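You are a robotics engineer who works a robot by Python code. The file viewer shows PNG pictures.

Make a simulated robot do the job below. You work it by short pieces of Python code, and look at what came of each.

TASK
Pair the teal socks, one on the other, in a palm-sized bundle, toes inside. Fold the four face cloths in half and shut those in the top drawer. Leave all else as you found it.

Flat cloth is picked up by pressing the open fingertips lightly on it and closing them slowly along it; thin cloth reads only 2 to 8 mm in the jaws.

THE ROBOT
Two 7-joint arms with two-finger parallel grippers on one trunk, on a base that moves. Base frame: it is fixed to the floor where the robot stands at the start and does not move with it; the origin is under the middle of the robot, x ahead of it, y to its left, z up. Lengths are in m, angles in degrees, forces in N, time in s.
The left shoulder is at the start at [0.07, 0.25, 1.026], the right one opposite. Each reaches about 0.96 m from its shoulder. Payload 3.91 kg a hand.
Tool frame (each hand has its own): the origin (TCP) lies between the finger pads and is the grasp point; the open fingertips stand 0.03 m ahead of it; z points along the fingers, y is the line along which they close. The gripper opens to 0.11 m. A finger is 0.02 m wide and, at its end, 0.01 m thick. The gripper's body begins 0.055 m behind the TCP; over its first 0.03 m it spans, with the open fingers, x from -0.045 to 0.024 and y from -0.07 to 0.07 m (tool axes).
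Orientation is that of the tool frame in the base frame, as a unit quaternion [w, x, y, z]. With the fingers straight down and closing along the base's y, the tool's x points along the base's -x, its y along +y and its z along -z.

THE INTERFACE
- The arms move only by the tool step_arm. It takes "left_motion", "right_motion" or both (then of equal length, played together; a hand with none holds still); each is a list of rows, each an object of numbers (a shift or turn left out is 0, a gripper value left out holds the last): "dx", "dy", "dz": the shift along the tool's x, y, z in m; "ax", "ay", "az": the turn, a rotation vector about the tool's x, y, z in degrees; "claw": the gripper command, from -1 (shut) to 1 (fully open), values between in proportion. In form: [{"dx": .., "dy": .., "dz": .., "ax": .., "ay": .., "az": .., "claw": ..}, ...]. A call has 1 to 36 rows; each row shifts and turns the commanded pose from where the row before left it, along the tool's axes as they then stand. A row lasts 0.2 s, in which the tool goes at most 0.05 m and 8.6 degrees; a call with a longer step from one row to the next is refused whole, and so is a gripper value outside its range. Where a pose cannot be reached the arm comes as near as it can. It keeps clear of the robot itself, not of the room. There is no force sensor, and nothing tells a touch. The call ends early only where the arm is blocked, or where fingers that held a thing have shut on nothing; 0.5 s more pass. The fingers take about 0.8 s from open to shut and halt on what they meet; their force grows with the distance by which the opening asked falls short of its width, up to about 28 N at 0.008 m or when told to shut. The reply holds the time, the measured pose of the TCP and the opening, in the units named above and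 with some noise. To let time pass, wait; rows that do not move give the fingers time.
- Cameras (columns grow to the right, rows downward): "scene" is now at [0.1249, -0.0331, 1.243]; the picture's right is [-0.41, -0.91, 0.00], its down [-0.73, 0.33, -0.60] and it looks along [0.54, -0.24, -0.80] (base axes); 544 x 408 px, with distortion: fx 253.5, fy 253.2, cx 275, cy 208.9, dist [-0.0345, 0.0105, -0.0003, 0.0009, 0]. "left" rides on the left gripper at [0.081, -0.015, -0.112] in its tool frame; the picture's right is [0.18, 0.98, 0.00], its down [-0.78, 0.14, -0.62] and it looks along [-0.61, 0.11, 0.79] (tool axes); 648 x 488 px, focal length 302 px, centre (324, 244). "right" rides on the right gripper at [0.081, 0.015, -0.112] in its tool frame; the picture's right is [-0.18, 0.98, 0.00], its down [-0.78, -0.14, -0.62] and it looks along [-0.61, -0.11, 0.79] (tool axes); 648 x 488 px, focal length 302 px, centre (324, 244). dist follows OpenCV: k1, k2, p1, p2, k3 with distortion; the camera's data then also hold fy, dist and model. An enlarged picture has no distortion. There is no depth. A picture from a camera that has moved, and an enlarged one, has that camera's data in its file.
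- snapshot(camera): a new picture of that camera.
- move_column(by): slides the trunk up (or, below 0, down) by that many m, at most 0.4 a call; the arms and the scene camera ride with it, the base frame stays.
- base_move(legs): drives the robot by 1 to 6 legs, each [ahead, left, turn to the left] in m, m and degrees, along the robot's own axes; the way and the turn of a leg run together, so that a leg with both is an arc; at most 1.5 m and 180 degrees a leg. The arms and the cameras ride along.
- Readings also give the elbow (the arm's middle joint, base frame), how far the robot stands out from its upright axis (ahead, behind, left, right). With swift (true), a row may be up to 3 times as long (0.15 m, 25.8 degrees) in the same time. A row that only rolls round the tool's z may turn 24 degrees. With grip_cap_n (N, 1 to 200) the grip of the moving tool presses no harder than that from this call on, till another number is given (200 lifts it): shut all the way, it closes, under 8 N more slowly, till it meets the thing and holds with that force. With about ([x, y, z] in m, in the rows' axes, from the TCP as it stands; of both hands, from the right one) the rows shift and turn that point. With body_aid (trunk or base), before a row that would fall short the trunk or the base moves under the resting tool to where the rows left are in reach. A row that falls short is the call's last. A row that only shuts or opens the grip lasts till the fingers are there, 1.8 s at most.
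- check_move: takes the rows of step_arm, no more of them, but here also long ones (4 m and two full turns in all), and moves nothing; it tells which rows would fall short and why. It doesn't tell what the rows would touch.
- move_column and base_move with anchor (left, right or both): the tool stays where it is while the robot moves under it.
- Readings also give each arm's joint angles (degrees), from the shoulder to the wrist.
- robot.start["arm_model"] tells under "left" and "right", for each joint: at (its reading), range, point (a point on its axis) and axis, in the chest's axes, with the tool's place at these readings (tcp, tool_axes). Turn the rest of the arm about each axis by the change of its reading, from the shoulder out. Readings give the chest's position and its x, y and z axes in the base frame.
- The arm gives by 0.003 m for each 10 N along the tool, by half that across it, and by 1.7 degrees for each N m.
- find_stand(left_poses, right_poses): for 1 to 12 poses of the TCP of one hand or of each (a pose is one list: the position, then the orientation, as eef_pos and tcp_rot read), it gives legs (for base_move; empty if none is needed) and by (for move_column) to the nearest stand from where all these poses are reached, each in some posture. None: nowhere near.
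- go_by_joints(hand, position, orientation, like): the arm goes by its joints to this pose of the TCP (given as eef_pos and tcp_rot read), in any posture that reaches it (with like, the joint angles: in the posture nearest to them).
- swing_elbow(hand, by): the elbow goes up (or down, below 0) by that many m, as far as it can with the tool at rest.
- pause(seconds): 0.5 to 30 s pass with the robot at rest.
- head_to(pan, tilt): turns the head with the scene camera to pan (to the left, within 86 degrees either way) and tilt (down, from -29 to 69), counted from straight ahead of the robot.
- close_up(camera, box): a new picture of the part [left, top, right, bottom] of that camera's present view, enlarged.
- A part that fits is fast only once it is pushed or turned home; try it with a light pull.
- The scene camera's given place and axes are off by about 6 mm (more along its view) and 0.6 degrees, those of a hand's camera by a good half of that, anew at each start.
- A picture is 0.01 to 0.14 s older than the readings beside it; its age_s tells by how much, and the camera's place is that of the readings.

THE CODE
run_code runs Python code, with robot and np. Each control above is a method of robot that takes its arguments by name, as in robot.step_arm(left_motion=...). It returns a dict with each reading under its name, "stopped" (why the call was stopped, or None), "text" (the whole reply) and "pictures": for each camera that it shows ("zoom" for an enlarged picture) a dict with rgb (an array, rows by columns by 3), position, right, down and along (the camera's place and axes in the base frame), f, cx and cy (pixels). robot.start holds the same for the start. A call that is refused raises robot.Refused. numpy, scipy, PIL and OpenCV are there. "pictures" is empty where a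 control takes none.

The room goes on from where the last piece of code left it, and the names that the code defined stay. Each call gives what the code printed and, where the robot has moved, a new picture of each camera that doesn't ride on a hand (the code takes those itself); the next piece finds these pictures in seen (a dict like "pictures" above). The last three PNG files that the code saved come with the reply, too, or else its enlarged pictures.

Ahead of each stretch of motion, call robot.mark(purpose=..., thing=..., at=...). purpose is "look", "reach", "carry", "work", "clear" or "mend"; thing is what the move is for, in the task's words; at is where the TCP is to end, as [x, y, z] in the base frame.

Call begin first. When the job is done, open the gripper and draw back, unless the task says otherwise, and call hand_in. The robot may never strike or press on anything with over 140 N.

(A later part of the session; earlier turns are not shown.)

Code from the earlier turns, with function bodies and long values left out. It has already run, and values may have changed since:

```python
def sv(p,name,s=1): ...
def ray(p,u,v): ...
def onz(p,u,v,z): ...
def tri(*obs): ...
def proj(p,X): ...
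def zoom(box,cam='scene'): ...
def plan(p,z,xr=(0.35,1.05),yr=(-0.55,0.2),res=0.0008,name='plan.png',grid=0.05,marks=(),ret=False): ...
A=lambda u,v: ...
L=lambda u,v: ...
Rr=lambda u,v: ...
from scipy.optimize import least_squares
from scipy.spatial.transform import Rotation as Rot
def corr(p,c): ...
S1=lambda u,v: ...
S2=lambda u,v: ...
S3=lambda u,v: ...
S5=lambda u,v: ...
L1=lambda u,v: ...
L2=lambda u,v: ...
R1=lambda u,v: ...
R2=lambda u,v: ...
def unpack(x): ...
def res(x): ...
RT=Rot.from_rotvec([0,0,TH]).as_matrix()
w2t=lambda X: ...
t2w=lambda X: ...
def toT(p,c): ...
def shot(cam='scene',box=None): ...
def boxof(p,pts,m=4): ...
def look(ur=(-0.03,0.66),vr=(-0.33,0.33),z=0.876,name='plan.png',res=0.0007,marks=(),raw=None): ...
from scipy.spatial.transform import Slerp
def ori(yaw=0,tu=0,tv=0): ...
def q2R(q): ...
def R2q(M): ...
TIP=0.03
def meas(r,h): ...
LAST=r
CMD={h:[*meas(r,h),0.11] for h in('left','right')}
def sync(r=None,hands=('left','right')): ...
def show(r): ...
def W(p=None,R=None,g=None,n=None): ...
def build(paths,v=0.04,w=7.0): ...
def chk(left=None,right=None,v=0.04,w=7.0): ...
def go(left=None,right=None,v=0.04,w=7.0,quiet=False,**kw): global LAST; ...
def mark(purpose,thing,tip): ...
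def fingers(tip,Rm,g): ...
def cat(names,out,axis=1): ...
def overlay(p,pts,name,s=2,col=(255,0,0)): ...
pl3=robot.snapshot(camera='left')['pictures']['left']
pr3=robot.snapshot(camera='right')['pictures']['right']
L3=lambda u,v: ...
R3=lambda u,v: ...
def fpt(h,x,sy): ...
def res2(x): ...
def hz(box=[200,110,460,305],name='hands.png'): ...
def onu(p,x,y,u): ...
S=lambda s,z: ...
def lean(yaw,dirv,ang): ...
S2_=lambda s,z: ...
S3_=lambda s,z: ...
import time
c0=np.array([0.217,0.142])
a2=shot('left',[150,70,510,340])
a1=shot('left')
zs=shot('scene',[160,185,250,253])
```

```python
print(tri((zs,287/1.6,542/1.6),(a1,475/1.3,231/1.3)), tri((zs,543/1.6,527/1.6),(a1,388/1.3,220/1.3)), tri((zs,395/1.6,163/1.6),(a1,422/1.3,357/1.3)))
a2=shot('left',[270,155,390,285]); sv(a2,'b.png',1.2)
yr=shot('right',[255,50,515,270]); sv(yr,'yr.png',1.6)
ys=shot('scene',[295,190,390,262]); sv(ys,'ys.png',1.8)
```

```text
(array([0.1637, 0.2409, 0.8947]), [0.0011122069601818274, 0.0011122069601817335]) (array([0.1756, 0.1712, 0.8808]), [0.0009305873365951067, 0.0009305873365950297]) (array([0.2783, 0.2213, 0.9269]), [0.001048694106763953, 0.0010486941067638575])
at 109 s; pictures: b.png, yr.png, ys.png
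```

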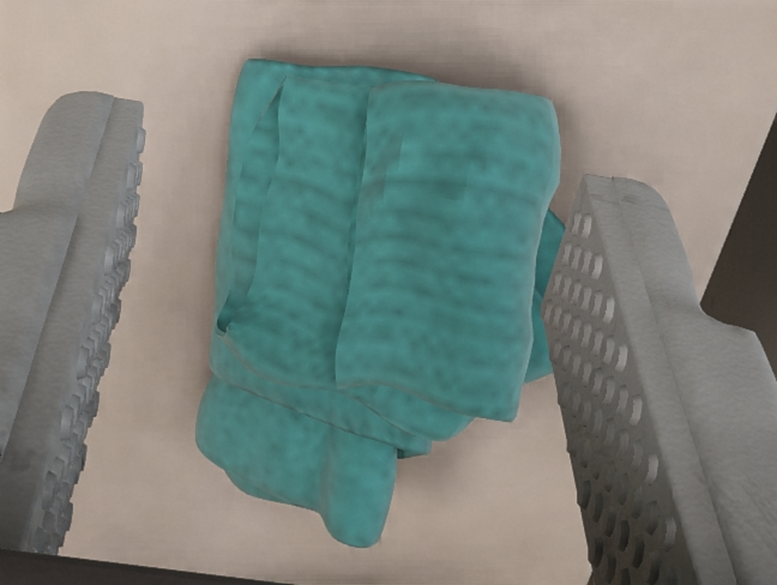

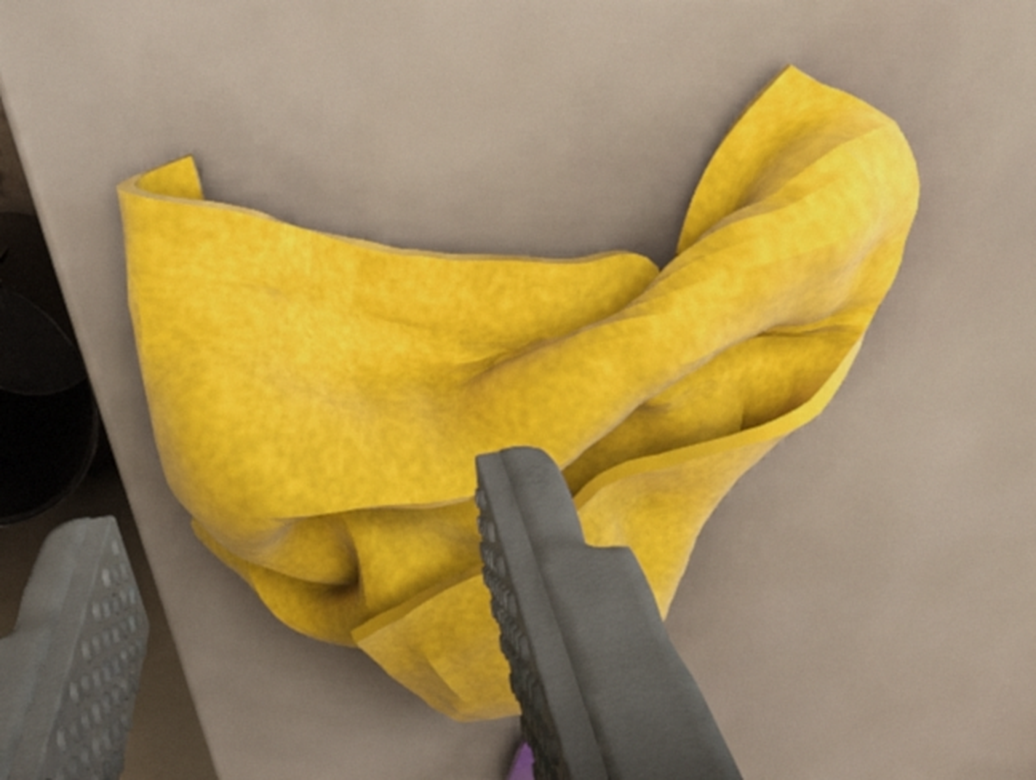

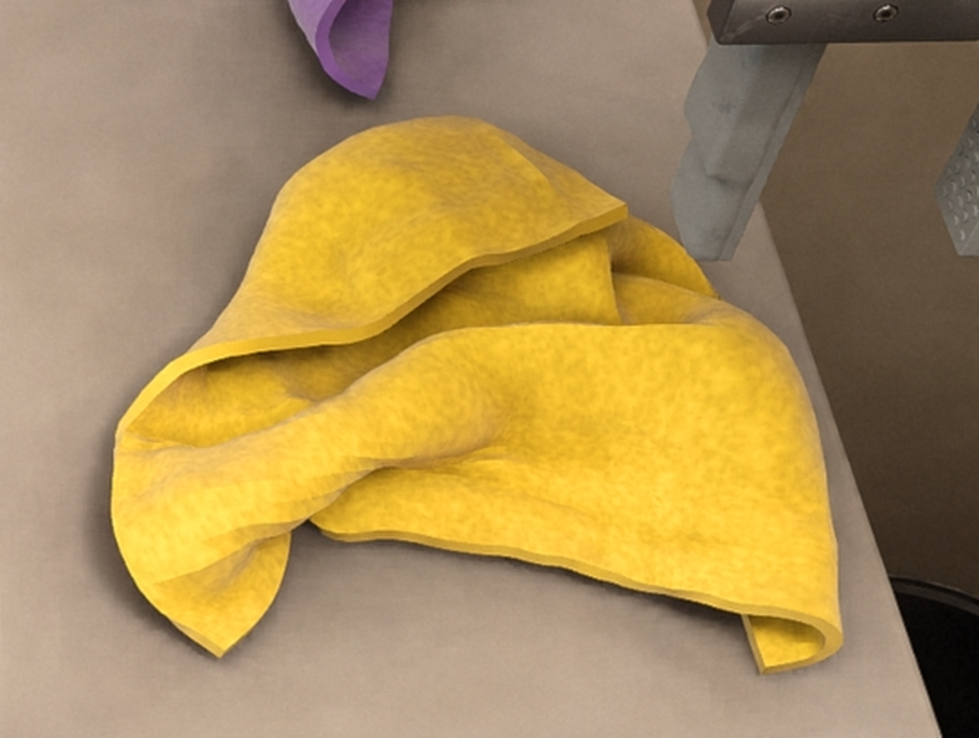

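```python
for n,(p1,p2) in dict(C1=((220,655),(791,66)),C2=((762,673),(192,157)),C3=((627,207),(355,635))).items():
    print(n,tri((ys,p1[0]/1.8,p1[1]/1.8),(yr,p2[0]/1.6,p2[1]/1.6)))
b3=toT(pr3,'r'); a3=toT(pl3,'l')
plan(b3,0.0,(-1.4,0.2),(-1.0,0.6),0.0025,'f1.png',grid=0.1)
plan(a3,0.0,(-1.4,0.2),(-1.0,0.6),0.0025,'f2.png',grid=0.1); cat(['f1.png','f2.png'],'floor.png')
sv(b3,'b3.png',1.6)
print(LAST['stands out'],LAST['robot x, y, heading'],w2t([*LAST['robot x, y, heading'][:2],0]))
```

```text
C1 (array([ 0.12  , -0.1073,  0.8832]), [0.0006672846643924179, 0.000667284664392439])
C2 (array([ 0.1143, -0.2521,  0.8765]), [0.0010785949352648298, 0.0010785949352648304])
C3 (array([ 0.2289, -0.2295,  0.933 ]), [0.0002640467572713259, 0.0002640467572713804])
[0.56, 0.29, 0.63, 0.62] [0.1164, -0.3049, 12.0] [-0.3592  0.0078  0.    ]
at 109 s; pictures: floor.png, b3.png
```

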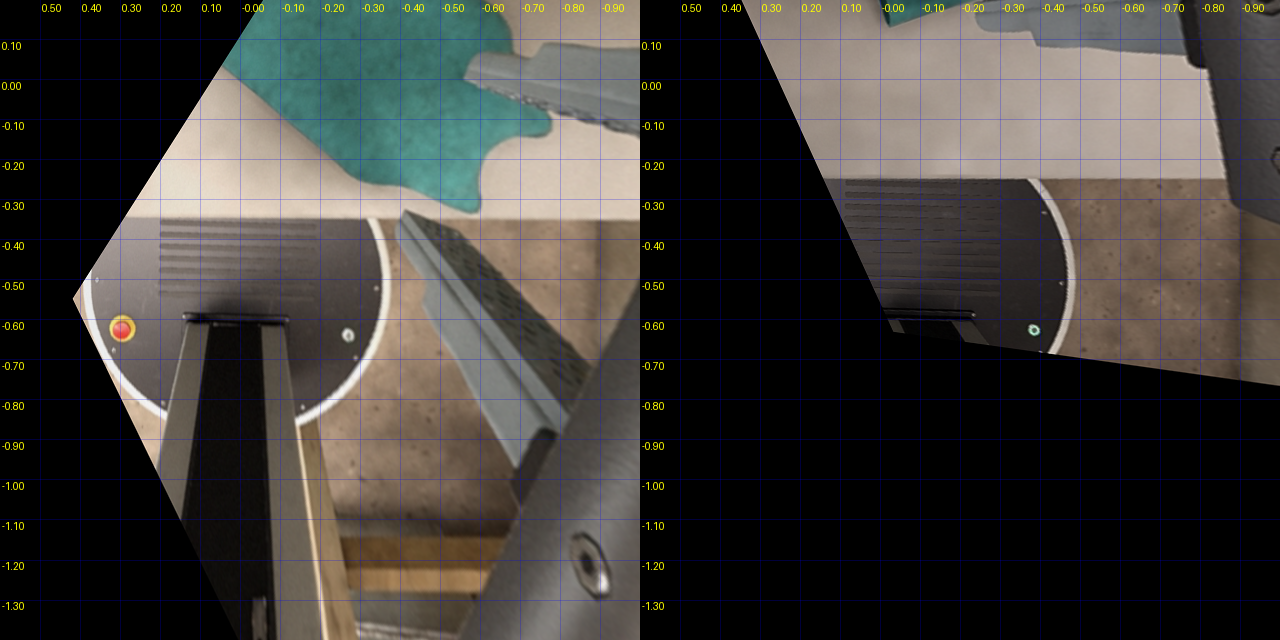

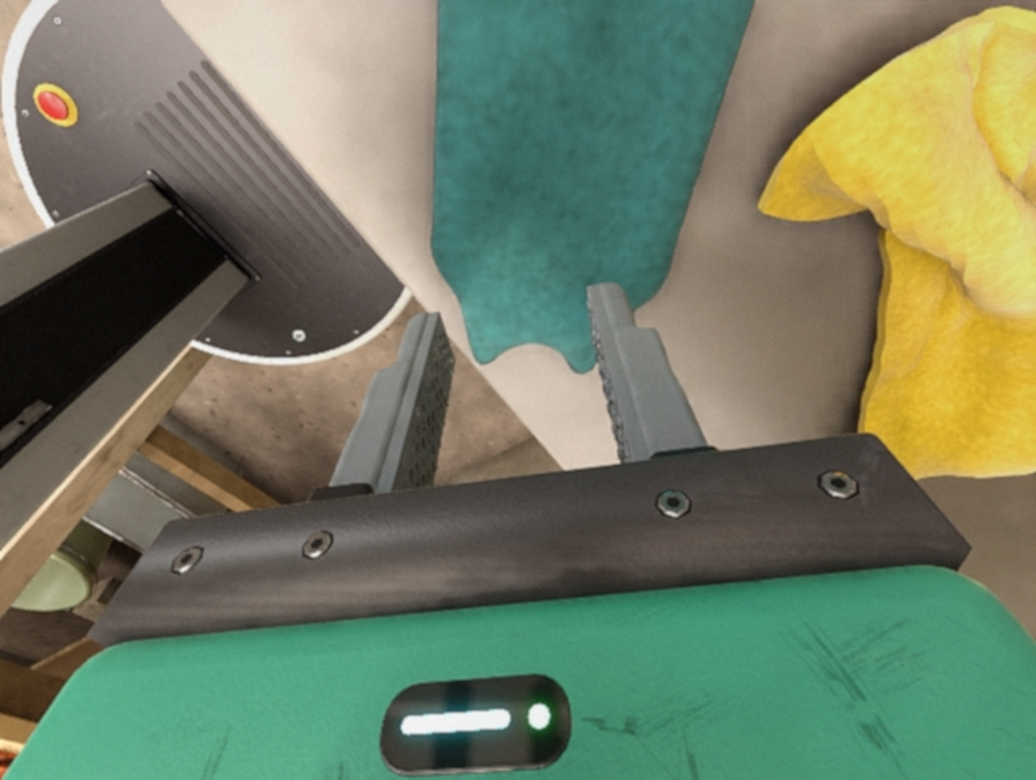

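```python
sync()
HB=np.array([-0.012,-0.04,0.771])
def hpose(du,tilt,yaw=0,back=0.0):
    Rm=Rot.from_rotvec([0,0,np.radians(yaw)]).as_matrix()@ori(-90,tilt)
    return HB+[du,0,0]+Rm[:,2]*(0.018-back),Rm
for t0,t1,y1 in[(60,40,0),(60,60,0),(55,35,0)]:
    p0,Ra=hpose(0,t0,0,0.07); p1,_=hpose(0,t0); p2,Rb=hpose(-0.28,t1,y1)
    chk(right=[W([-0.03,-0.12,0.95],ori(-60,30),0.045),W(p0,Ra),W(p1),W(p2,Rb)])
chk(left=[W([0.1,0.12,1.02],ori(-90)),W([-0.04,0.12,0.9]),W([-0.18,0.12,0.76])],right=[W([0.1,-0.14,1.02],ori(-90)),W([-0.04,-0.14,0.9]),W([-0.18,-0.14,0.76])])
zh=shot('scene',[220,290,335,360]); sv(zh,'zh.png',1.6)
```

```text
36 rows: right hand would fall short: row 6, 7, 8, 9, 10, 11, 12, 13, 14, 15, 16, 17, 31, 32, 33, 34, 35, 36 (row 6: joint 4 at its end (1 is at the shoulder); short by 0.021 m and 6.0 degrees; no clear posture reaches the last pose from here; it does with the base 0.0 m ahead and 0.1 to the left; it does with the tool turned by [-7.0, 29.0, 0.0] degrees about the base axes; with body_aid the robot looks for a place from which the rows are in reach)
36 rows: right hand would fall short: row 6, 7, 8, 9, 10, 11, 12, 13, 14, 15, 16, 17, 29, 30, 31, 32, 33, 34, 35, 36 (row 6: joint 4 at its end (1 is at the shoulder); short by 0.021 m and 6.0 degrees; no clear posture reaches the last pose from here; it does with the base 0.141 m ahead and 0.141 to the left; with body_aid the robot looks for a place from which the rows are in reach)
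35 rows: right hand would fall short: row 6, 7, 8, 9, 10, 11, 12, 13, 14, 15, 16, 30, 31, 32, 33, 34, 35 (row 6: joint 4 at its end (1 is at the shoulder); short by 0.023 m and 6.0 degrees; no clear posture reaches the last pose from here; it does with the base 0.0 m ahead and 0.1 to the left; it does with the tool turned by [-3.0, 15.0, 0.0] degrees about the base axes; with body_aid the robot looks for a place from which the rows are in reach)
23 rows: every row is in reach
at 109 s; pictures: scene, zh.png
```

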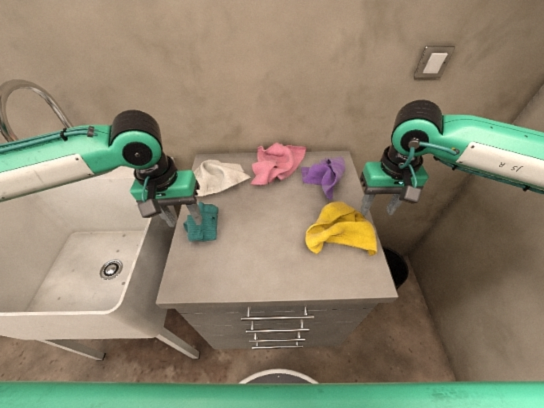

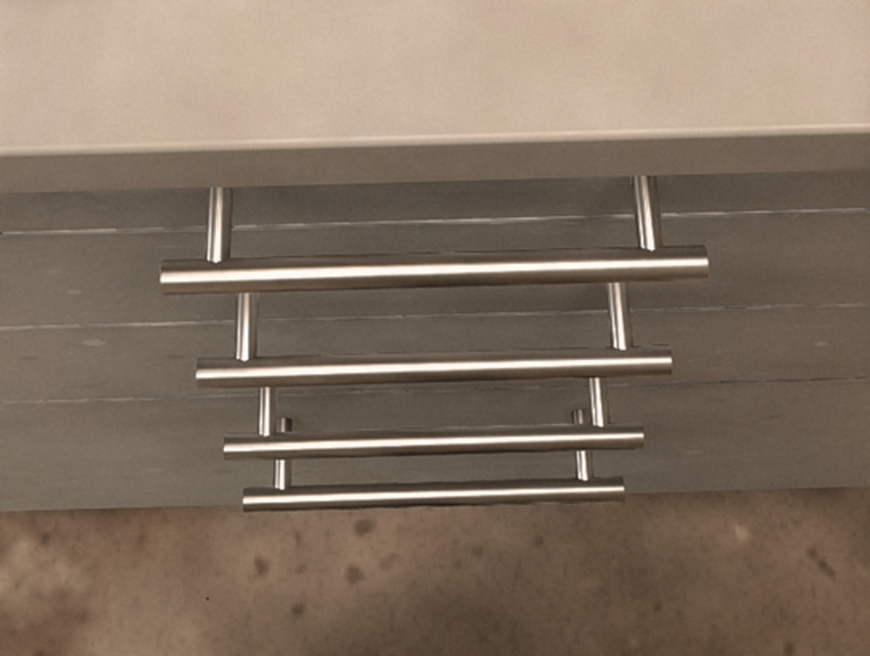

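```python
def hpose(du,tilt,beta=0,back=0.0,v=-0.04):
    Rm=ori(-90,tilt)@Rot.from_rotvec([0,np.radians(beta),0]).as_matrix()
    return np.array([HB[0]+du,v,HB[2]])+Rm[:,2]*(0.018-back),Rm
for t0,b0,t1,b1 in[(70,25,70,25),(75,35,75,35),(80,45,80,45),(65,15,40,30),(60,0,25,10)]:
    p0,Ra=hpose(0,t0,b0,0.06); p1,_=hpose(0,t0,b0); p2,Rb=hpose(-0.28,t1,b1)
    Rm=Slerp([0,1],Rot.from_matrix([CMD['right'][1],Ra]))(0.5).as_matrix()
    print(t0,b0,t1,b1,end=' ')
    chk(right=[W([-0.04,-0.16,0.87],Rm,0.045),W(p0,Ra),W(p1),W(p2,Rb)])
```

```text
70 25 70 25 35 rows: right hand would fall short: row 6, 7, 35 (row 6: joint 4 at its end (1 is at the shoulder); short by 0.018 m and 4.0 degrees; no clear posture reaches the last pose from here; it does with the base 0.0 m ahead and 0.1 to the left; with body_aid the robot looks for a place from which the rows are in reach)
75 35 75 35 33 rows: right hand would fall short: row 33 (row 33: the arm would meet the robot's body; short by 0.047 m and 0.0 degrees; no clear posture reaches the last pose from here; it does with the base 0.071 m ahead and 0.071 to the left; it does with the tool turned by [7.0, 2.0, 29.0] degrees about the base axes; with body_aid the robot looks for a place from which the rows are in reach)
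80 45 80 45 32 rows: right hand would fall short: row 32 (row 32: the arm would meet the robot's body; short by 0.047 m and 0.0 degrees; no clear posture reaches the last pose from here; it does with the base 0.071 m ahead and 0.071 to the left; it does with the tool turned by [3.0, 1.0, 15.0] degrees about the base axes; with body_aid the robot looks for a place from which the rows are in reach)
65 15 40 30 35 rows: right hand would fall short: row 6, 7, 8, 35 (row 6: joint 4 at its end (1 is at the shoulder); short by 0.029 m and 6.0 degrees; another posture of the arm reaches the last pose; with body_aid the robot looks for a place from which the rows are in reach)
60 0 25 10 35 rows: right hand would fall short: row 5, 6, 7, 8, 9, 10, 11, 12, 13, 14, 15, 16, 32, 33, 34, 35 (row 5: joint 4 at its end (1 is at the shoulder); short by 0.014 m and 3.0 degrees; no clear posture reaches the last pose from here; it does with the base 0.0 m ahead and 0.1 to the left; it does with the tool turned by [-4.0, 14.0, 2.0] degrees about the base axes; with body_aid the robot looks for a place from which the rows are in reach)
at 109 s; pictures: scene
```

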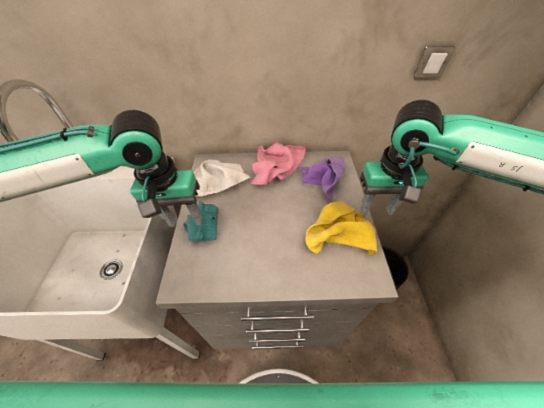

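```python
for t0,b0,t1,b1,vv in[(75,35,75,55,-0.05),(75,35,60,50,-0.05),(75,35,75,35,-0.058),(75,35,75,65,-0.05)]:
    p0,Ra=hpose(0,t0,b0,0.06,vv); p1,_=hpose(0,t0,b0,0,vv); p2,Rb=hpose(-0.285,t1,b1,0,vv)
    Rm=Slerp([0,1],Rot.from_matrix([CMD['right'][1],Ra]))(0.5).as_matrix()
    print(t0,b0,t1,b1,vv,end=' ')
    chk(right=[W([-0.04,-0.16,0.87],Rm,0.045),W(p0,Ra),W(p1),W(p2,Rb)])
```

```text
75 35 75 55 -0.05 33 rows: every row is in reach
75 35 60 50 -0.05 33 rows: right hand would fall short: row 33 (row 33: the arm would meet the robot's body; short by 0.015 m and 0.0 degrees; the last pose is in reach with the trunk moved by 0.1 m; with body_aid the robot looks for a place from which the rows are in reach)
75 35 75 35 -0.058 33 rows: right hand would fall short: row 32, 33 (row 32: the arm would meet the robot's body; short by 0.005 m and 0.0 degrees; no clear posture reaches the last pose from here; it does with the base 0.071 m ahead and 0.071 to the left; it does with the tool turned by [4.0, 1.0, 14.0] degrees about the base axes; with body_aid the robot looks for a place from which the rows are in reach)
75 35 75 65 -0.05 33 rows: every row is in reach
at 109 s; pictures: scene
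```

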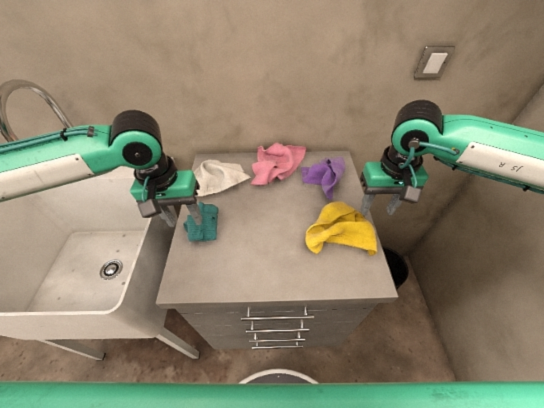

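```python
vv=-0.045
p0,Ra=hpose(0,75,35,0.06,vv); p1,_=hpose(0,75,35,0,vv)
Rm=Slerp([0,1],Rot.from_matrix([CMD['right'][1],Ra]))(0.5).as_matrix()
mark('reach','top drawer handle',p1)
r=go(right=[W([-0.05,-0.16,0.88],Rm,0.05),W(p0,Ra)])
b=shot('right'); overlay(b,[[HB[0],v_,HB[2]] for v_ in np.linspace(-0.097,0.102,9)],'r.png',1.5)
```

```text
left tip [0.1204 0.1994 1.04  ] err [ 0.0007 -0.0003  0.    ] rot err 0.2 gap 0.0502 J [82.5, 54.1, -83.7, 123.5, 87.9, -88.1, 70.4] elb [-0.03  0.56  1.25]
right tip [-0.0054 -0.1935  0.9377] err [ 0.0398 -0.1244  0.1578] rot err 68.7 gap 0.0498 J [58.4, 69.5, -87.0, 143.8, -124.7, 60.7, -88.3] elb [-0.17 -0.62  1.19]
t 110.7 stopped None chest z 1.2748
at 111 s; pictures: scene, r.png
```

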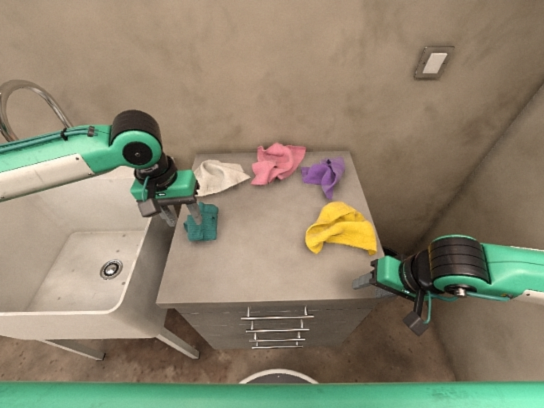

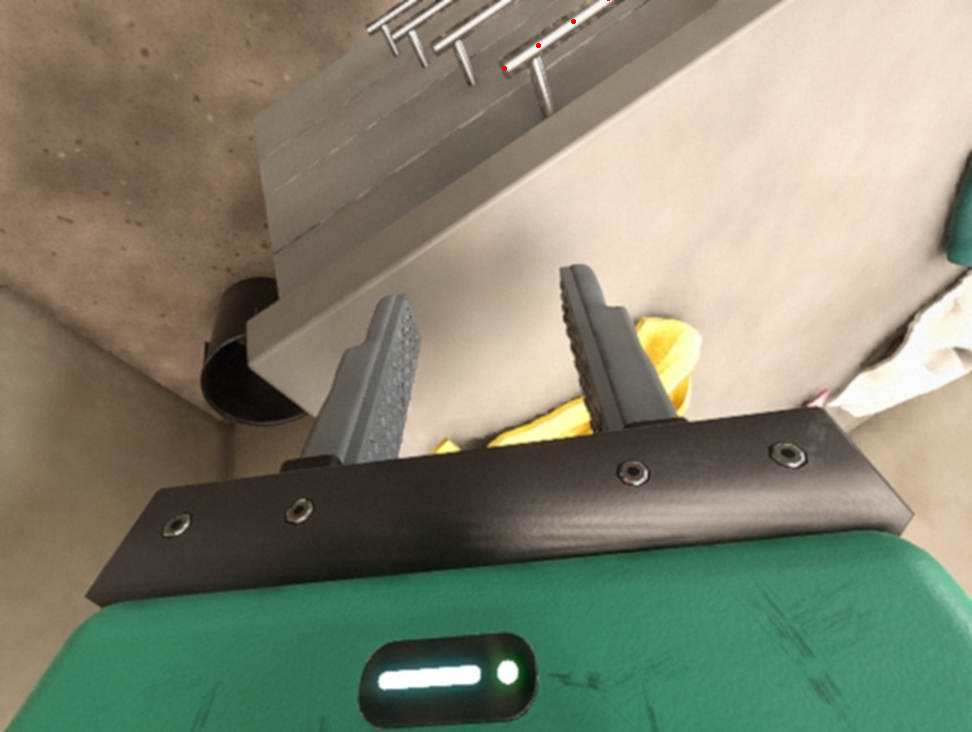

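```python
print(r['text'][:400])
def go(left=None,right=None,v=0.04,w=7.0,quiet=False,check=True,**kw):
    global LAST
    paths={h:x for h,x in(('left',left),('right',right)) if x}
    rows,poses=build(paths,v,w); n=len(next(iter(rows.values())))
    for i in range(0,n,36):
        part={h+'_motion':rows[h][i:i+36] for h in rows}
        if check:
            x=robot.check_move(**part)['text']
            if 'every row is in reach' not in x: raise RuntimeError('not moved (rows %d..): '%i+x)
        r=robot.step_arm(**part,**kw); LAST=r
        for h in rows: CMD[h]=list(poses[h][min(n,i+36)-1])
        far=[h for h in rows if np.linalg.norm(meas(r,h)[0]-CMD[h][0])>0.012]
        if r['stopped'] or far or 'short' in r['text']:
            print('STOPPED/SHORT',r['text'][:300]); show(r); sync(r,list(rows)); raise RuntimeError('stopped')
    if not quiet: show(r)
    return r
sync()
Rm=Slerp([0,1],Rot.from_matrix([CMD['right'][1],Ra]))(0.3).as_matrix()
r=go(right=[W([-0.03,-0.14,0.865],Rm,0.05),W(p0,Ra)])
b=shot('right'); overlay(b,[[HB[0],v_,HB[2]] for v_ in np.linspace(-0.097,0.102,9)],'r.png',1.5)
```

```text
t: 110.7
left_eef_pos: [0.5379, -0.0049, 1.0699]
left_tcp_rot: [0.006, -0.115, 0.993, -0.041]
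left_finger_gap: 0.0502
left_joint angles: [82.5, 54.1, -83.7, 123.5, 87.9, -88.1, 70.4]
left_elbow: [0.313, 0.3089, 1.2451]
right_eef_pos: [0.5038, -0.4301, 0.9652]
right_tcp_rot: [0.054, 0.018, 0.979, 0.196]
right_finger_gap: 0.0498
right_joint angles: [58.4, 69.5, -87.0, 143.8, -124.7, 60.7, -88.3]
rig
left tip [0.1205 0.1998 1.0398] err [ 0.0001  0.0004 -0.0002] rot err 0.0 gap 0.0502 J [82.6, 54.0, -83.7, 123.2, 88.0, -88.1, 70.2] elb [-0.02  0.56  1.24]
right tip [-0.045  -0.068   0.7801] err [0.0002 0.0011 0.0002] rot err 0.6 gap 0.0498 J [-33.9, 26.6, -32.5, 113.4, -149.8, -7.7, -109.9] elb [-0.49 -0.41  0.96]
t 113.8 stopped None chest z 1.2742
at 114 s; pictures: scene, r.png
```

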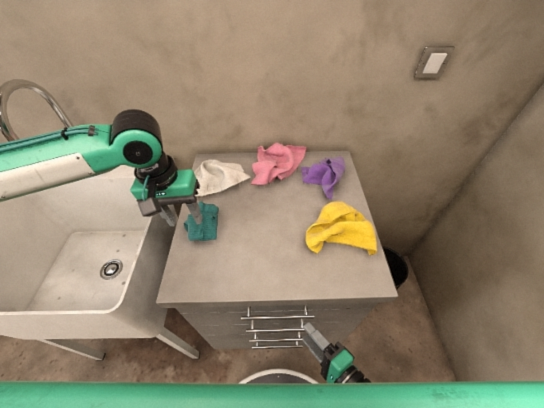

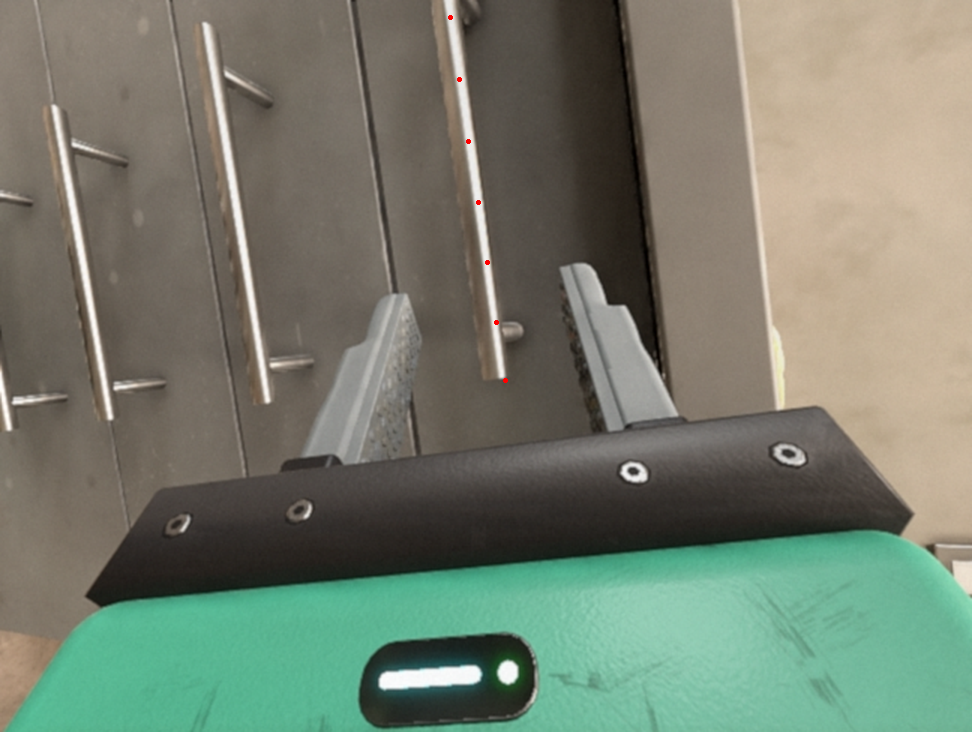

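```python
def synth(h,tip,Rm):
    ref=shot(h); t0,R0_=meas(LAST,h); q=dict(ref)
    q['position']=np.array(tip)+Rm@(R0_.T@(ref['position']-t0))
    for k in('right','down','along'): q[k]=Rm@(R0_.T@ref[k])
    return q
sr=synth('right',[0.1594,-0.0873,1.056],ori(-90)); sl=synth('left',[0.1596,0.2079,1.0049],ori(-90))
print('rail end',tri((sr,160,255),(sl,86,253)))
for x,y in[(160,255),(100,330),(62,118),(0,140),(30,160),(100,310)]: print('sr floor',(x,y),onz(sr,x,y,0.0))
for x,y in[(197,350),(0,565),(150,435),(280,505)]: print('b3 floor',(x,y),onz(b3,x/1.6,y/1.6,0.0),'cam',b3['position'])
print(sr['position'])
# two bearing lines of the post
def bearing(p,pts):
    n=np.cross(ray(p,*pts[0])[1],ray(p,*pts[1])[1]); n/=np.linalg.norm(n); return n,n@p['position']
print(bearing(b3,[(197/1.6,350/1.6),(0,565/1.6)]),bearing(sr,[(62,120),(0,145)]))
```

```text
rail end (array([-0.7641, -0.7769,  0.0821]), [0.004273416383570691, 0.0042734163835706])
sr floor (160, 255) [-0.8396 -0.8358  0.    ]
sr floor (100, 330) [-1.5407 -1.3427  0.    ]
sr floor (62, 118) [-0.8559 -0.1463  0.    ]
sr floor (0, 140) [-1.1544 -0.1742  0.    ]
sr floor (30, 160) [-1.1019 -0.2677  0.    ]
sr floor (100, 310) [-1.4163 -1.1665  0.    ]
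b3 floor (197, 350) [-0.8617 -0.1611  0.    ] cam [ 0.0665 -0.0112  1.0469]
b3 floor (0, 565) [-2.071  -0.3233  0.    ] cam [ 0.0665 -0.0112  1.0469]
b3 floor (150, 435) [-1.192  -0.2602  0.    ] cam [ 0.0665 -0.0112  1.0469]
b3 floor (280, 505) [-1.1485 -0.6611  0.    ] cam [ 0.0665 -0.0112  1.0469]
[ 0.1737 -0.0091  1.1911]
(array([-0.1329,  0.9908, -0.0241]), np.float64(-0.04516871837552651)) (array([-0.1236,  0.9923, -0.0123]), np.float64(-0.04511212478663839))
at 114 s; pictures: none, as the robot has not moved
```

```python
HB=np.array([-0.012,-0.04,0.7678]); vv=-0.045
p1,Ra=hpose(0,75,35,-0.002,vv)
r=go(right=[W(p1,Ra,0.04,n=3),W(g=0.0,n=4),W(n=1)])
if r['right_finger_gap']>0.005:
    pa,_=hpose(-0.06,75,35,-0.002,vv); pb,Rb=hpose(-0.17,75,40,-0.002,vv); pc,Rc=hpose(-0.275,75,57,-0.002,vv)
    mark('work','top drawer',pc)
    r=go(right=[W(pa,n=5),W(pb,Rb,n=5),W(pc,Rc,n=6)])
    b=shot('right'); sv(b,'r.png',1.3)
```

```text
left tip [0.1206 0.1997 1.0398] err [ 0.0002  0.0003 -0.0002] rot err 0.0 gap 0.0502 J [82.6, 54.0, -83.6, 123.3, 88.0, -88.1, 70.3] elb [-0.02  0.56  1.24]
right tip [ 0.0036 -0.0326  0.7637] err [-0.0002  0.0009  0.0001] rot err 0.6 gap 0.0118 J [-25.6, 21.6, -35.3, 107.4, -142.2, -4.8, -116.7] elb [-0.45 -0.38  0.93]
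t 116.2 stopped None chest z 1.274
left tip [0.1202 0.1994 1.0397] err [-0.0002 -0.0001 -0.0003] rot err 0.0 gap 0.0502 J [82.6, 54.0, -83.6, 123.3, 88.0, -88.1, 70.2] elb [-0.02  0.56  1.24]
right tip [-0.2766 -0.028   0.7625] err [-0.0001  0.0002 -0.0024] rot err 1.2 gap 0.0118 J [-26.4, 44.9, -71.3, 106.5, -143.8, -34.4, -119.1] elb [-0.43 -0.51  1.01]
t 119.8 stopped None chest z 1.2741
at 120 s; pictures: scene, r.png
```

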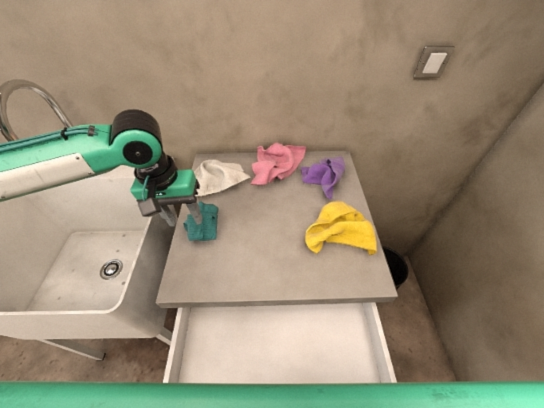

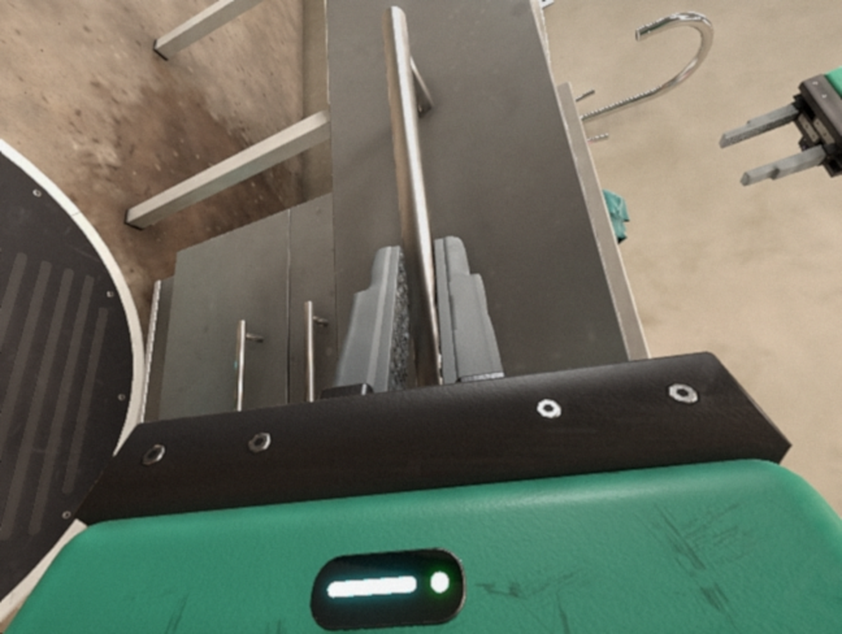

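```python
pc,Rc=CMD['right'][0].copy(),CMD['right'][1].copy()
Rend=ori(-90)
sl_=Slerp([0,1],Rot.from_matrix([Rc,Rend]))
RP=[W(g=0.04,n=2),W([-0.29,-0.10,0.77],n=2),W([-0.295,-0.15,0.85]),W([-0.27,-0.17,0.93],sl_(0.08).as_matrix()),W([-0.05,-0.2,0.99],sl_(0.4).as_matrix()),W([0.225,-0.215,1.0],Rend,0.055)]
_=chk(right=RP)
```

```text
24 rows: right hand would fall short: row 12, 13, 14, 15, 16, 17, 18, 19, 20, 21, 22, 23, 24 (row 12: joint 4 at its end (1 is at the shoulder); short by 0.025 m and 3.0 degrees; another posture of the arm reaches the last pose; with body_aid the robot looks for a place from which the rows are in reach)
at 120 s; pictures: scene
```

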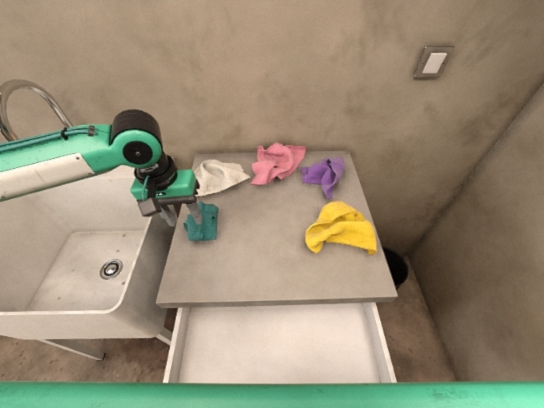

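```python
def swd(h,paths):
    rows,poses=build({h:paths}); sh=np.array([-0.287,-0.242 if h=='right' else 0.257,LAST['chest position'][2]])
    return np.round([np.linalg.norm(p-Rm[:,2]*0.22-sh) for p,Rm,g in poses[h]],2)
print(swd('right',RP))
RP=[W(g=0.04,n=2),W([-0.29,-0.11,0.775],n=2),W([-0.288,-0.24,0.89]),W([-0.2,-0.27,0.945],sl_(0.08).as_matrix()),W([0.02,-0.25,0.99],sl_(0.4).as_matrix()),W([0.225,-0.215,1.0],Rend,0.055)]
print(swd('right',RP))
_=chk(right=RP)
```

```text
[0.49 0.49 0.49 0.49 0.48 0.45 0.42 0.39 0.35 0.32 0.29 0.26 0.23 0.21
 0.2  0.2  0.22 0.24 0.28 0.32 0.36 0.41 0.46 0.52]
[0.49 0.49 0.49 0.49 0.49 0.48 0.46 0.44 0.43 0.41 0.39 0.37 0.34 0.32
 0.29 0.27 0.27 0.27 0.27 0.28 0.3  0.33 0.36 0.4  0.44 0.48 0.52]
27 rows: right hand would fall short: row 16, 17, 18, 19, 20, 21, 22, 23, 24, 25, 26, 27 (row 16: joint 4 at its end (1 is at the shoulder); short by 0.01 m and 1.0 degrees; another posture of the arm reaches the last pose; with body_aid the robot looks for a place from which the rows are in reach)
at 120 s; pictures: scene
```

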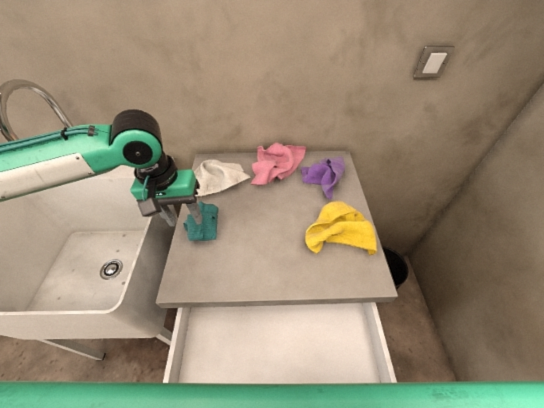

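```python
RP=[W(g=0.04,n=2),W([-0.29,-0.11,0.775],n=2),W([-0.288,-0.26,0.885]),W([-0.2,-0.31,0.935],sl_(0.03).as_matrix()),W([0.04,-0.27,0.985],sl_(0.3).as_matrix()),W([0.225,-0.215,1.0],Rend,0.055)]
print(swd('right',RP))
mark('reach','yellow face cloth',[0.23,-0.213,0.925])
r=go(right=RP)
yr=shot('right'); sv(yr,'yr.png',1.5)
```

```text
[0.49 0.49 0.49 0.49 0.49 0.48 0.46 0.45 0.44 0.43 0.42 0.4  0.39 0.37
 0.35 0.33 0.32 0.32 0.32 0.32 0.32 0.32 0.34 0.35 0.38 0.4  0.43 0.46
 0.49 0.52]
Traceback (most recent call last):
  File "code59", line 5, in <module>
    r=go(right=RP)
  File "code54", line 11, in go
    if 'every row is in reach' not in x: raise RuntimeError('not moved (rows %d..): '%i+x)
                                         ^^^^^^^^^^^^^^^^^^^^^^^^^^^^^^^^^^^^^^^^^^^^^^^^^
RuntimeError: not moved (rows 0..): right hand would fall short: row 26, 27, 28, 29, 30 (row 26: joint 2, 7 at its end (1 is at the shoulder); short by 0.017 m and 5.0 degrees; another posture of the arm reaches the last pose; with body_aid the robot looks for a place from which the rows are in reach)
at 120 s; pictures: scene
```

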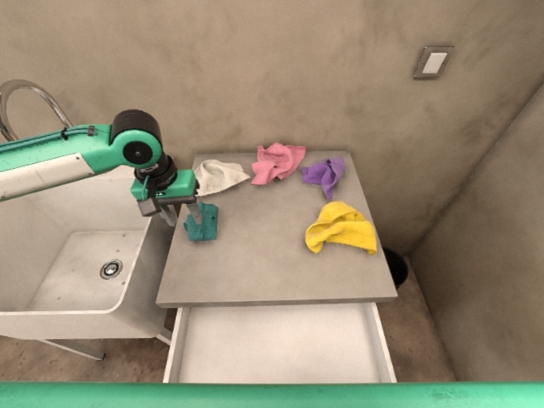

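```python
AM=robot.start['arm_model']
def fk(h,J,r=None):
    r=r or LAST; m=AM[h]; M=np.eye(3); t=np.zeros(3); pts=[]
    for i in range(7):
        p=M@np.array(m['point'][i])+t; ax=M@np.array(m['axis'][i]); pts.append(p)
        Q=Rot.from_rotvec(ax/np.linalg.norm(ax)*np.radians(J[i]-m['at'][i])).as_matrix()
        M=Q@M; t=Q@(t-p)+p
    tcp=M@np.array(m['tcp'])+t; Rm=M@np.array(m['tool_axes']).T
    C=np.array(r['chest axes']).T; c=np.array(r['chest position'])
    Rm=RT.T@C@Rm
    return w2t(C@tcp+c)+Rm[:,2]*TIP,Rm,[w2t(C@p+c) for p in pts]
print(fk('right',LAST['right_joint angles'])[:2],meas(LAST,'right'))
def ik(h,tip,Rm,J0,r=None):
    rg=np.array(AM[h]['range']); J0=np.clip(np.array(J0,float),rg[:,0]+.1,rg[:,1]-.1)
    def f(J):
        p,M,_=fk(h,J,r); return np.concatenate([(p-tip)*1000,np.degrees(Rot.from_matrix(M.T@Rm).as_rotvec())*3,(J-J0)*0.02])
    s=least_squares(f,J0,bounds=(rg[:,0],rg[:,1])); return s.x,np.linalg.norm(s.fun[:6])
Jend,e=ik('right',np.array([0.225,-0.215,1.0]),Rend,[82,40,-85,100,-95,90,-30]); print(Jend,e)
Js,e=ik('right',np.array([-0.2,-0.31,0.96]),sl_(0.03).as_matrix(),LAST['right_joint angles']); print(Js,e)
for a_ in np.linspace(0,1,9):
    p,M,pts=fk('right',Js+(Jend-Js)*a_); print(p,M[:,2],'elb',pts[3])
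```

```text
(array([-0.278 , -0.0269,  0.7631]), array([[-0.7992,  0.2559,  0.544 ],
       [ 0.5609, -0.0077,  0.8278],
       [ 0.2161,  0.9666, -0.1374]])) (array([-0.2766, -0.028 ,  0.7625]), array([[-0.7984,  0.2584,  0.5438],
       [ 0.5611, -0.0082,  0.8277],
       [ 0.2184,  0.966 , -0.1384]]))
[ 81.0387  42.7286 -86.1095 100.1771 -96.7704  88.9945 -34.2393] 0.0007687643973262354
[ -22.8656  102.6667  -73.2057  128.7811 -138.6634  -62.0182  -99.1992] 0.007565820227225641
[-0.2  -0.31  0.96] [ 0.5365  0.8243 -0.1811] elb [-0.2749 -0.64    1.3366]
[-0.1506 -0.3077  0.8852] [ 0.5334  0.7707 -0.3486] elb [-0.2991 -0.645   1.2909]
[-0.0893 -0.3024  0.8266] [ 0.5119  0.7024 -0.4947] elb [-0.3004 -0.6438  1.2399]
[-0.0218 -0.2913  0.7894] [ 0.4617  0.633  -0.6215] elb [-0.2785 -0.6364  1.1924]
[ 0.0463 -0.2743  0.7775] [ 0.3823  0.5631 -0.7327] elb [-0.2362 -0.6228  1.1566]
[ 0.1096 -0.2542  0.7931] [ 0.2813  0.4809 -0.8305] elb [-0.1791 -0.6031  1.1395]
[ 0.1629 -0.2354  0.8363] [ 0.1724  0.3685 -0.9136] elb [-0.1148 -0.5775  1.1454]
[ 0.2024 -0.2217  0.906 ] [ 0.0732  0.2099 -0.975 ] elb [-0.052  -0.5463  1.1758]
[ 0.225 -0.215  1.   ] [-0. -0. -1.] elb [ 0.0004 -0.5097  1.2289]
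at 120 s; pictures: none, as the robot has not moved
```

```python
from scipy.optimize import minimize
HP=np.array([[0,0,0],[0,.035,0],[0,-.035,0],[.1,.015,-.142],[0,0,-.22]]+[[x,y,z] for x in(-.045,.024) for y in(-.07,.07) for z in(-.085,-.15)])
HRAD=np.array([.01,.01,.01,.025,.06]+[.005]*8)
def boxd(P_,lo,hi):
    q=np.maximum(np.array(lo)-P_,P_-np.array(hi)); return np.linalg.norm(np.maximum(q,0),axis=1)+np.minimum(q.max(1),0)
def clear(tip,Rm,drawer=0.275):
    P_=tip+HP@Rm.T
    B=[([0.025-drawer,-.285,.69],[.03,.285,.835]),([0,-.3,0],[.58,.3,.875]),([.1,-.3,0],[.58,.3,.935]),([-.56,-.1,0],[-.43,.11,1.3]),([-.5,-.2,1.07],[-.19,.21,1.4])]
    return np.min([boxd(P_,*b_)-HRAD for b_ in B],0)
def jplan(h,Ja,Jb,N=9,margin=0.03,drawer=0.275):
    rg=np.array(AM[h]['range']); X0=np.linspace(Ja,Jb,N+2)[1:-1]
    def f(x):
        Q=np.vstack([Ja,x.reshape(N,7),Jb]); out=[np.diff(Q,axis=0).ravel()*0.02,np.diff(Q,2,axis=0).ravel()*0.05]; T_=[]
        for k in np.arange(0.5,N+1,0.5):
            J=Q[int(k)]*(1-k%1)+Q[min(int(k)+1,N+1)]*(k%1); p,M,pts=fk(h,J); T_.append(p)
            out.append(np.maximum(0,min(margin,0.02+0.01*k)-clear(p,M,drawer))*150)
        out.append(np.diff(T_,axis=0).ravel()*12)
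        return np.concatenate(out)
    lo=np.tile(rg[:,0]+6,N); hi=np.tile(rg[:,1]-8,N)
    s=least_squares(f,np.clip(X0.ravel(),lo+.1,hi-.1),bounds=(lo,hi),max_nfev=40)
    return np.vstack([Ja,s.x.reshape(N,7),Jb])
pA=np.array([-0.29,-0.11,0.775]); Ja,e=ik('right',pA,Rc,LAST['right_joint angles'])
t_=time.time(); Q=jplan('right',Ja,Jend); print(time.time()-t_)
for J in Q:
    p,M,pts=fk('right',J); print(np.round(J),p,np.round(M[:,2],2),'clear %.3f'%clear(p,M).min(),'elb',np.round(pts[3],2))
RP=[W(g=0.04,n=2),W(pA,n=2)]+[W(*fk('right',J)[:2]) for J in Q[1:-1]]+[W([0.225,-0.215,1.0],Rend,0.055)]
_=chk(right=RP,w=8)
```

```text
7.296615362167358
[ -26.   56.  -73.  108. -146.  -42. -113.] [-0.29  -0.11   0.775] [ 0.53  0.84 -0.14] clear 0.021 elb [-0.4  -0.56  1.06]
[ -22.   70.  -78.  109. -133.  -27. -105.] [-0.3343 -0.2319  0.7034] [ 0.3   0.76 -0.57] clear 0.033 elb [-0.36 -0.61  1.13]
[ -14.   79.  -81.  111. -120.  -12.  -98.] [-0.31   -0.3223  0.6814] [ 0.15  0.6  -0.79] clear 0.030 elb [-0.33 -0.63  1.18]
[  -0.   82.  -78.  114. -108.    4.  -94.] [-0.1983 -0.3488  0.6945] [ 0.14  0.51 -0.85] clear 0.032 elb [-0.3  -0.64  1.2 ]
[ 15.  83. -74. 116. -97.  21. -94.] [-0.0852 -0.3564  0.7459] [ 0.12  0.48 -0.87] clear 0.051 elb [-0.28 -0.64  1.21]
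[ 30.  83. -69. 117. -86.  40. -96.] [ 0.0093 -0.3557  0.8327] [ 0.1   0.48 -0.87] clear 0.034 elb [-0.27 -0.64  1.22]
[ 45.  81. -65. 114. -77.  57. -97.] [ 0.0819 -0.3531  0.9303] [ 0.06  0.51 -0.86] clear 0.030 elb [-0.24 -0.64  1.22]
[ 56.  73. -65. 109. -71.  71. -92.] [ 0.1237 -0.3237  0.9884] [-0.03  0.55 -0.83] clear 0.048 elb [-0.19 -0.63  1.21]
[ 64.  63. -70. 103. -72.  79. -79.] [ 0.148  -0.278   0.9968] [-0.16  0.5  -0.85] clear 0.050 elb [-0.12 -0.6   1.19]
[ 72.  53. -78. 101. -81.  85. -59.] [ 0.1778 -0.2433  0.9923] [-0.18  0.3  -0.94] clear 0.044 elb [-0.06 -0.56  1.2 ]
[ 81.  43. -86. 100. -97.  89. -34.] [ 0.225 -0.215  1.   ] [-0. -0. -1.] clear 0.055 elb [ 0.   -0.51  1.23]
38 rows: every row is in reach
at 120 s; pictures: scene
```

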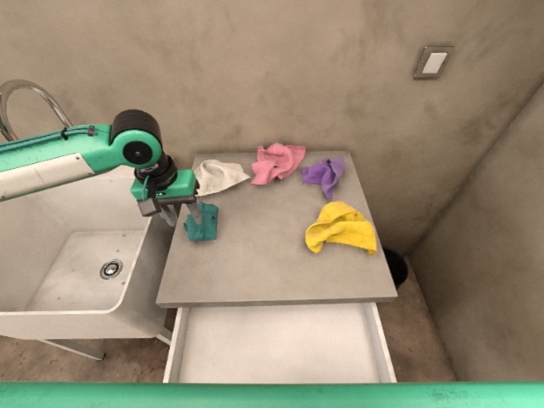

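```python
RP[1]=W([-0.292,-0.12,0.772],n=2)
r=go(right=RP,v=0.046,w=8.3)
yr=shot('right'); sv(yr,'yr.png',1.5)
```

```text
left tip [0.1199 0.1998 1.0402] err [-0.0005  0.0003  0.0002] rot err 0.0 gap 0.0502 J [82.7, 54.2, -83.6, 123.7, 88.0, -88.2, 70.5] elb [-0.03  0.56  1.25]
right tip [ 0.2234 -0.2154  1.0014] err [-0.0016 -0.0004  0.0014] rot err 0.5 gap 0.0548 J [70.9, 41.8, -71.9, 101.8, -103.3, 97.6, -34.3] elb [-0.01 -0.51  1.18]
t 127.7 stopped None chest z 1.274
at 128 s; pictures: scene, yr.png
```

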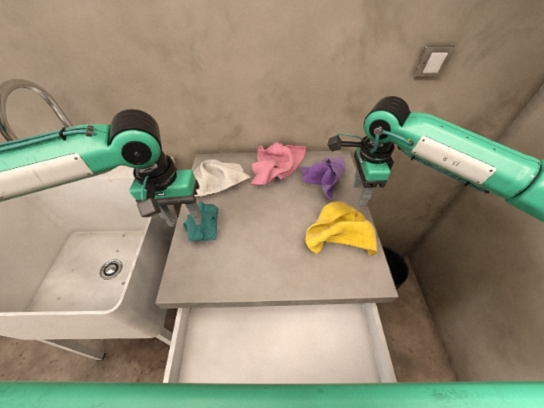

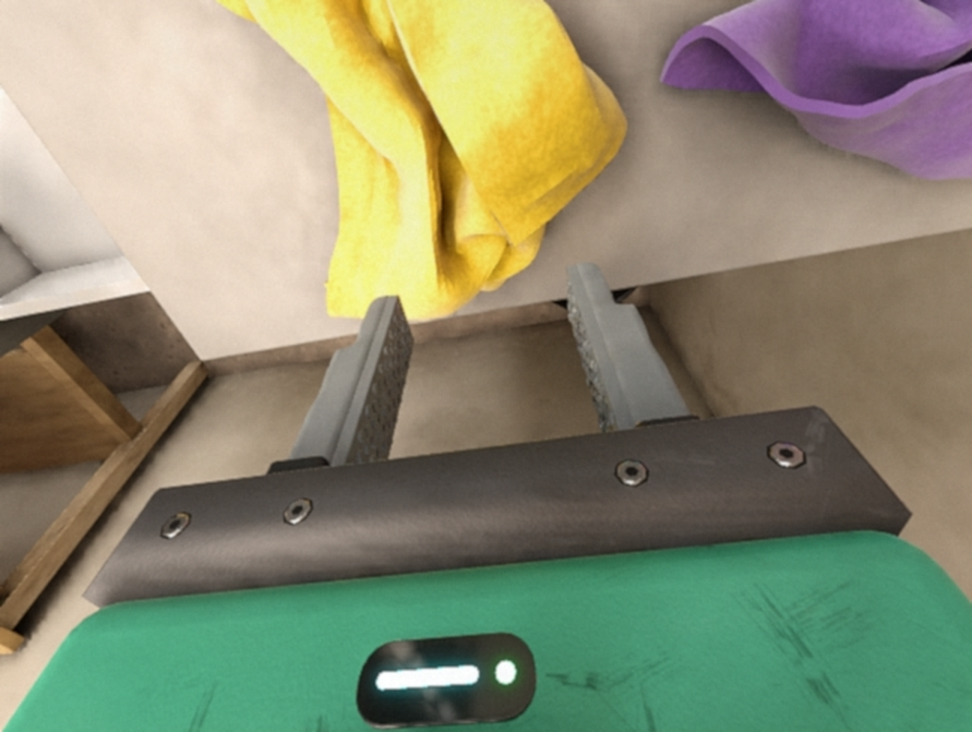

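```python
yz=shot('right',[250,50,450,200]); sv(yz,'yz.png',1.5)
ys=shot('scene',[295,190,390,262])
C3=tri((ys,627/1.8,207/1.8),(yr,515/1.5,246/1.5)); print(C3)
plan(yz,C3[0][2],(0.17,0.30),(-0.27,-0.14),0.0002,'plan.png',grid=0.02)
def epi(p,x,y,q,name,zs_=np.arange(0.875,0.975,0.01),s=1.5):
    overlay(q,[onz(p,x,y,z) for z in zs_],name,s)
```

```text
(array([ 0.2358, -0.2322,  0.9229]), [0.0015969493834180682, 0.0015969493834179622])
at 128 s; pictures: yz.png, plan.png
```

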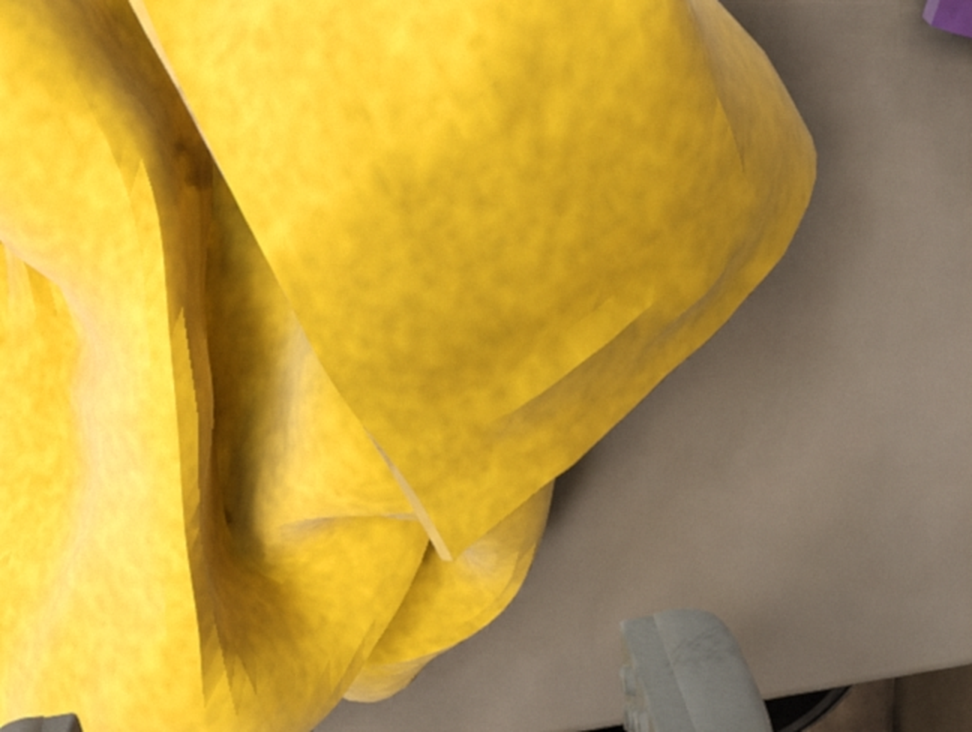

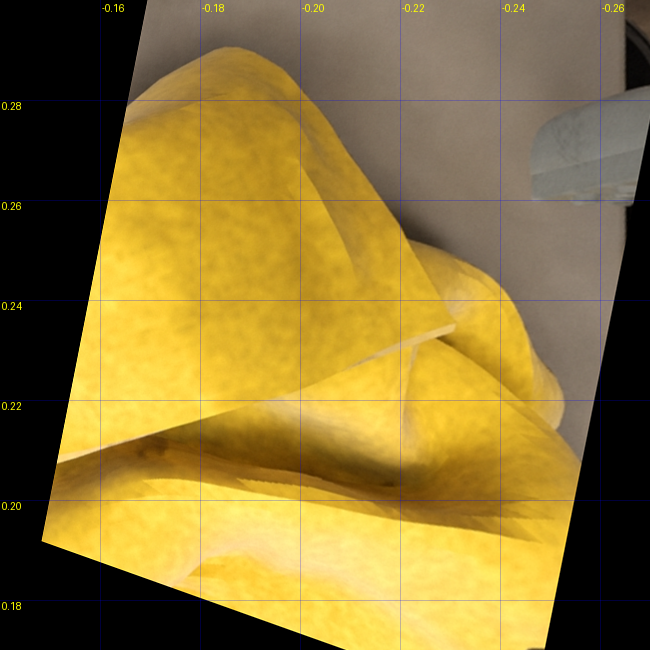

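```python
g1=np.array([0.137,-0.107]); Rg=ori(0,12)
mark('reach','yellow face cloth',[*g1,0.876])
r=go(left=[W([0.125,-0.06,0.97],Rg,0.06),W([0.128,-0.107,0.925],n=3)],right=[W([0.23,-0.29,1.02]),W([0.23,-0.31,1.02])])
a1=shot('left'); overlay(a1,fingers([*g1,0.877],Rg,0.06),'a.png',1.5)
print(tri((ys,220/1.8,655/1.8),(a1,0,0)))
```

```text
left tip [ 0.1277 -0.1079  0.9261] err [-0.0003 -0.0009  0.0011] rot err 0.5 gap 0.0592 J [76.6, 5.6, -96.1, 100.1, 63.6, -86.5, 98.4] elb [0.11 0.26 1.18]
right tip [ 0.229  -0.3104  1.021 ] err [-0.001  -0.0004  0.001 ] rot err 0.3 gap 0.0548 J [71.5, 51.4, -69.4, 100.5, -100.5, 97.5, -44.9] elb [-0.05 -0.55  1.2 ]
t 131.0 stopped None chest z 1.2745
(array([-0.0062, -0.0653,  1.1126]), [0.0021146235291155677, 0.0021146235291155772])
at 131 s; pictures: scene, a.png
```

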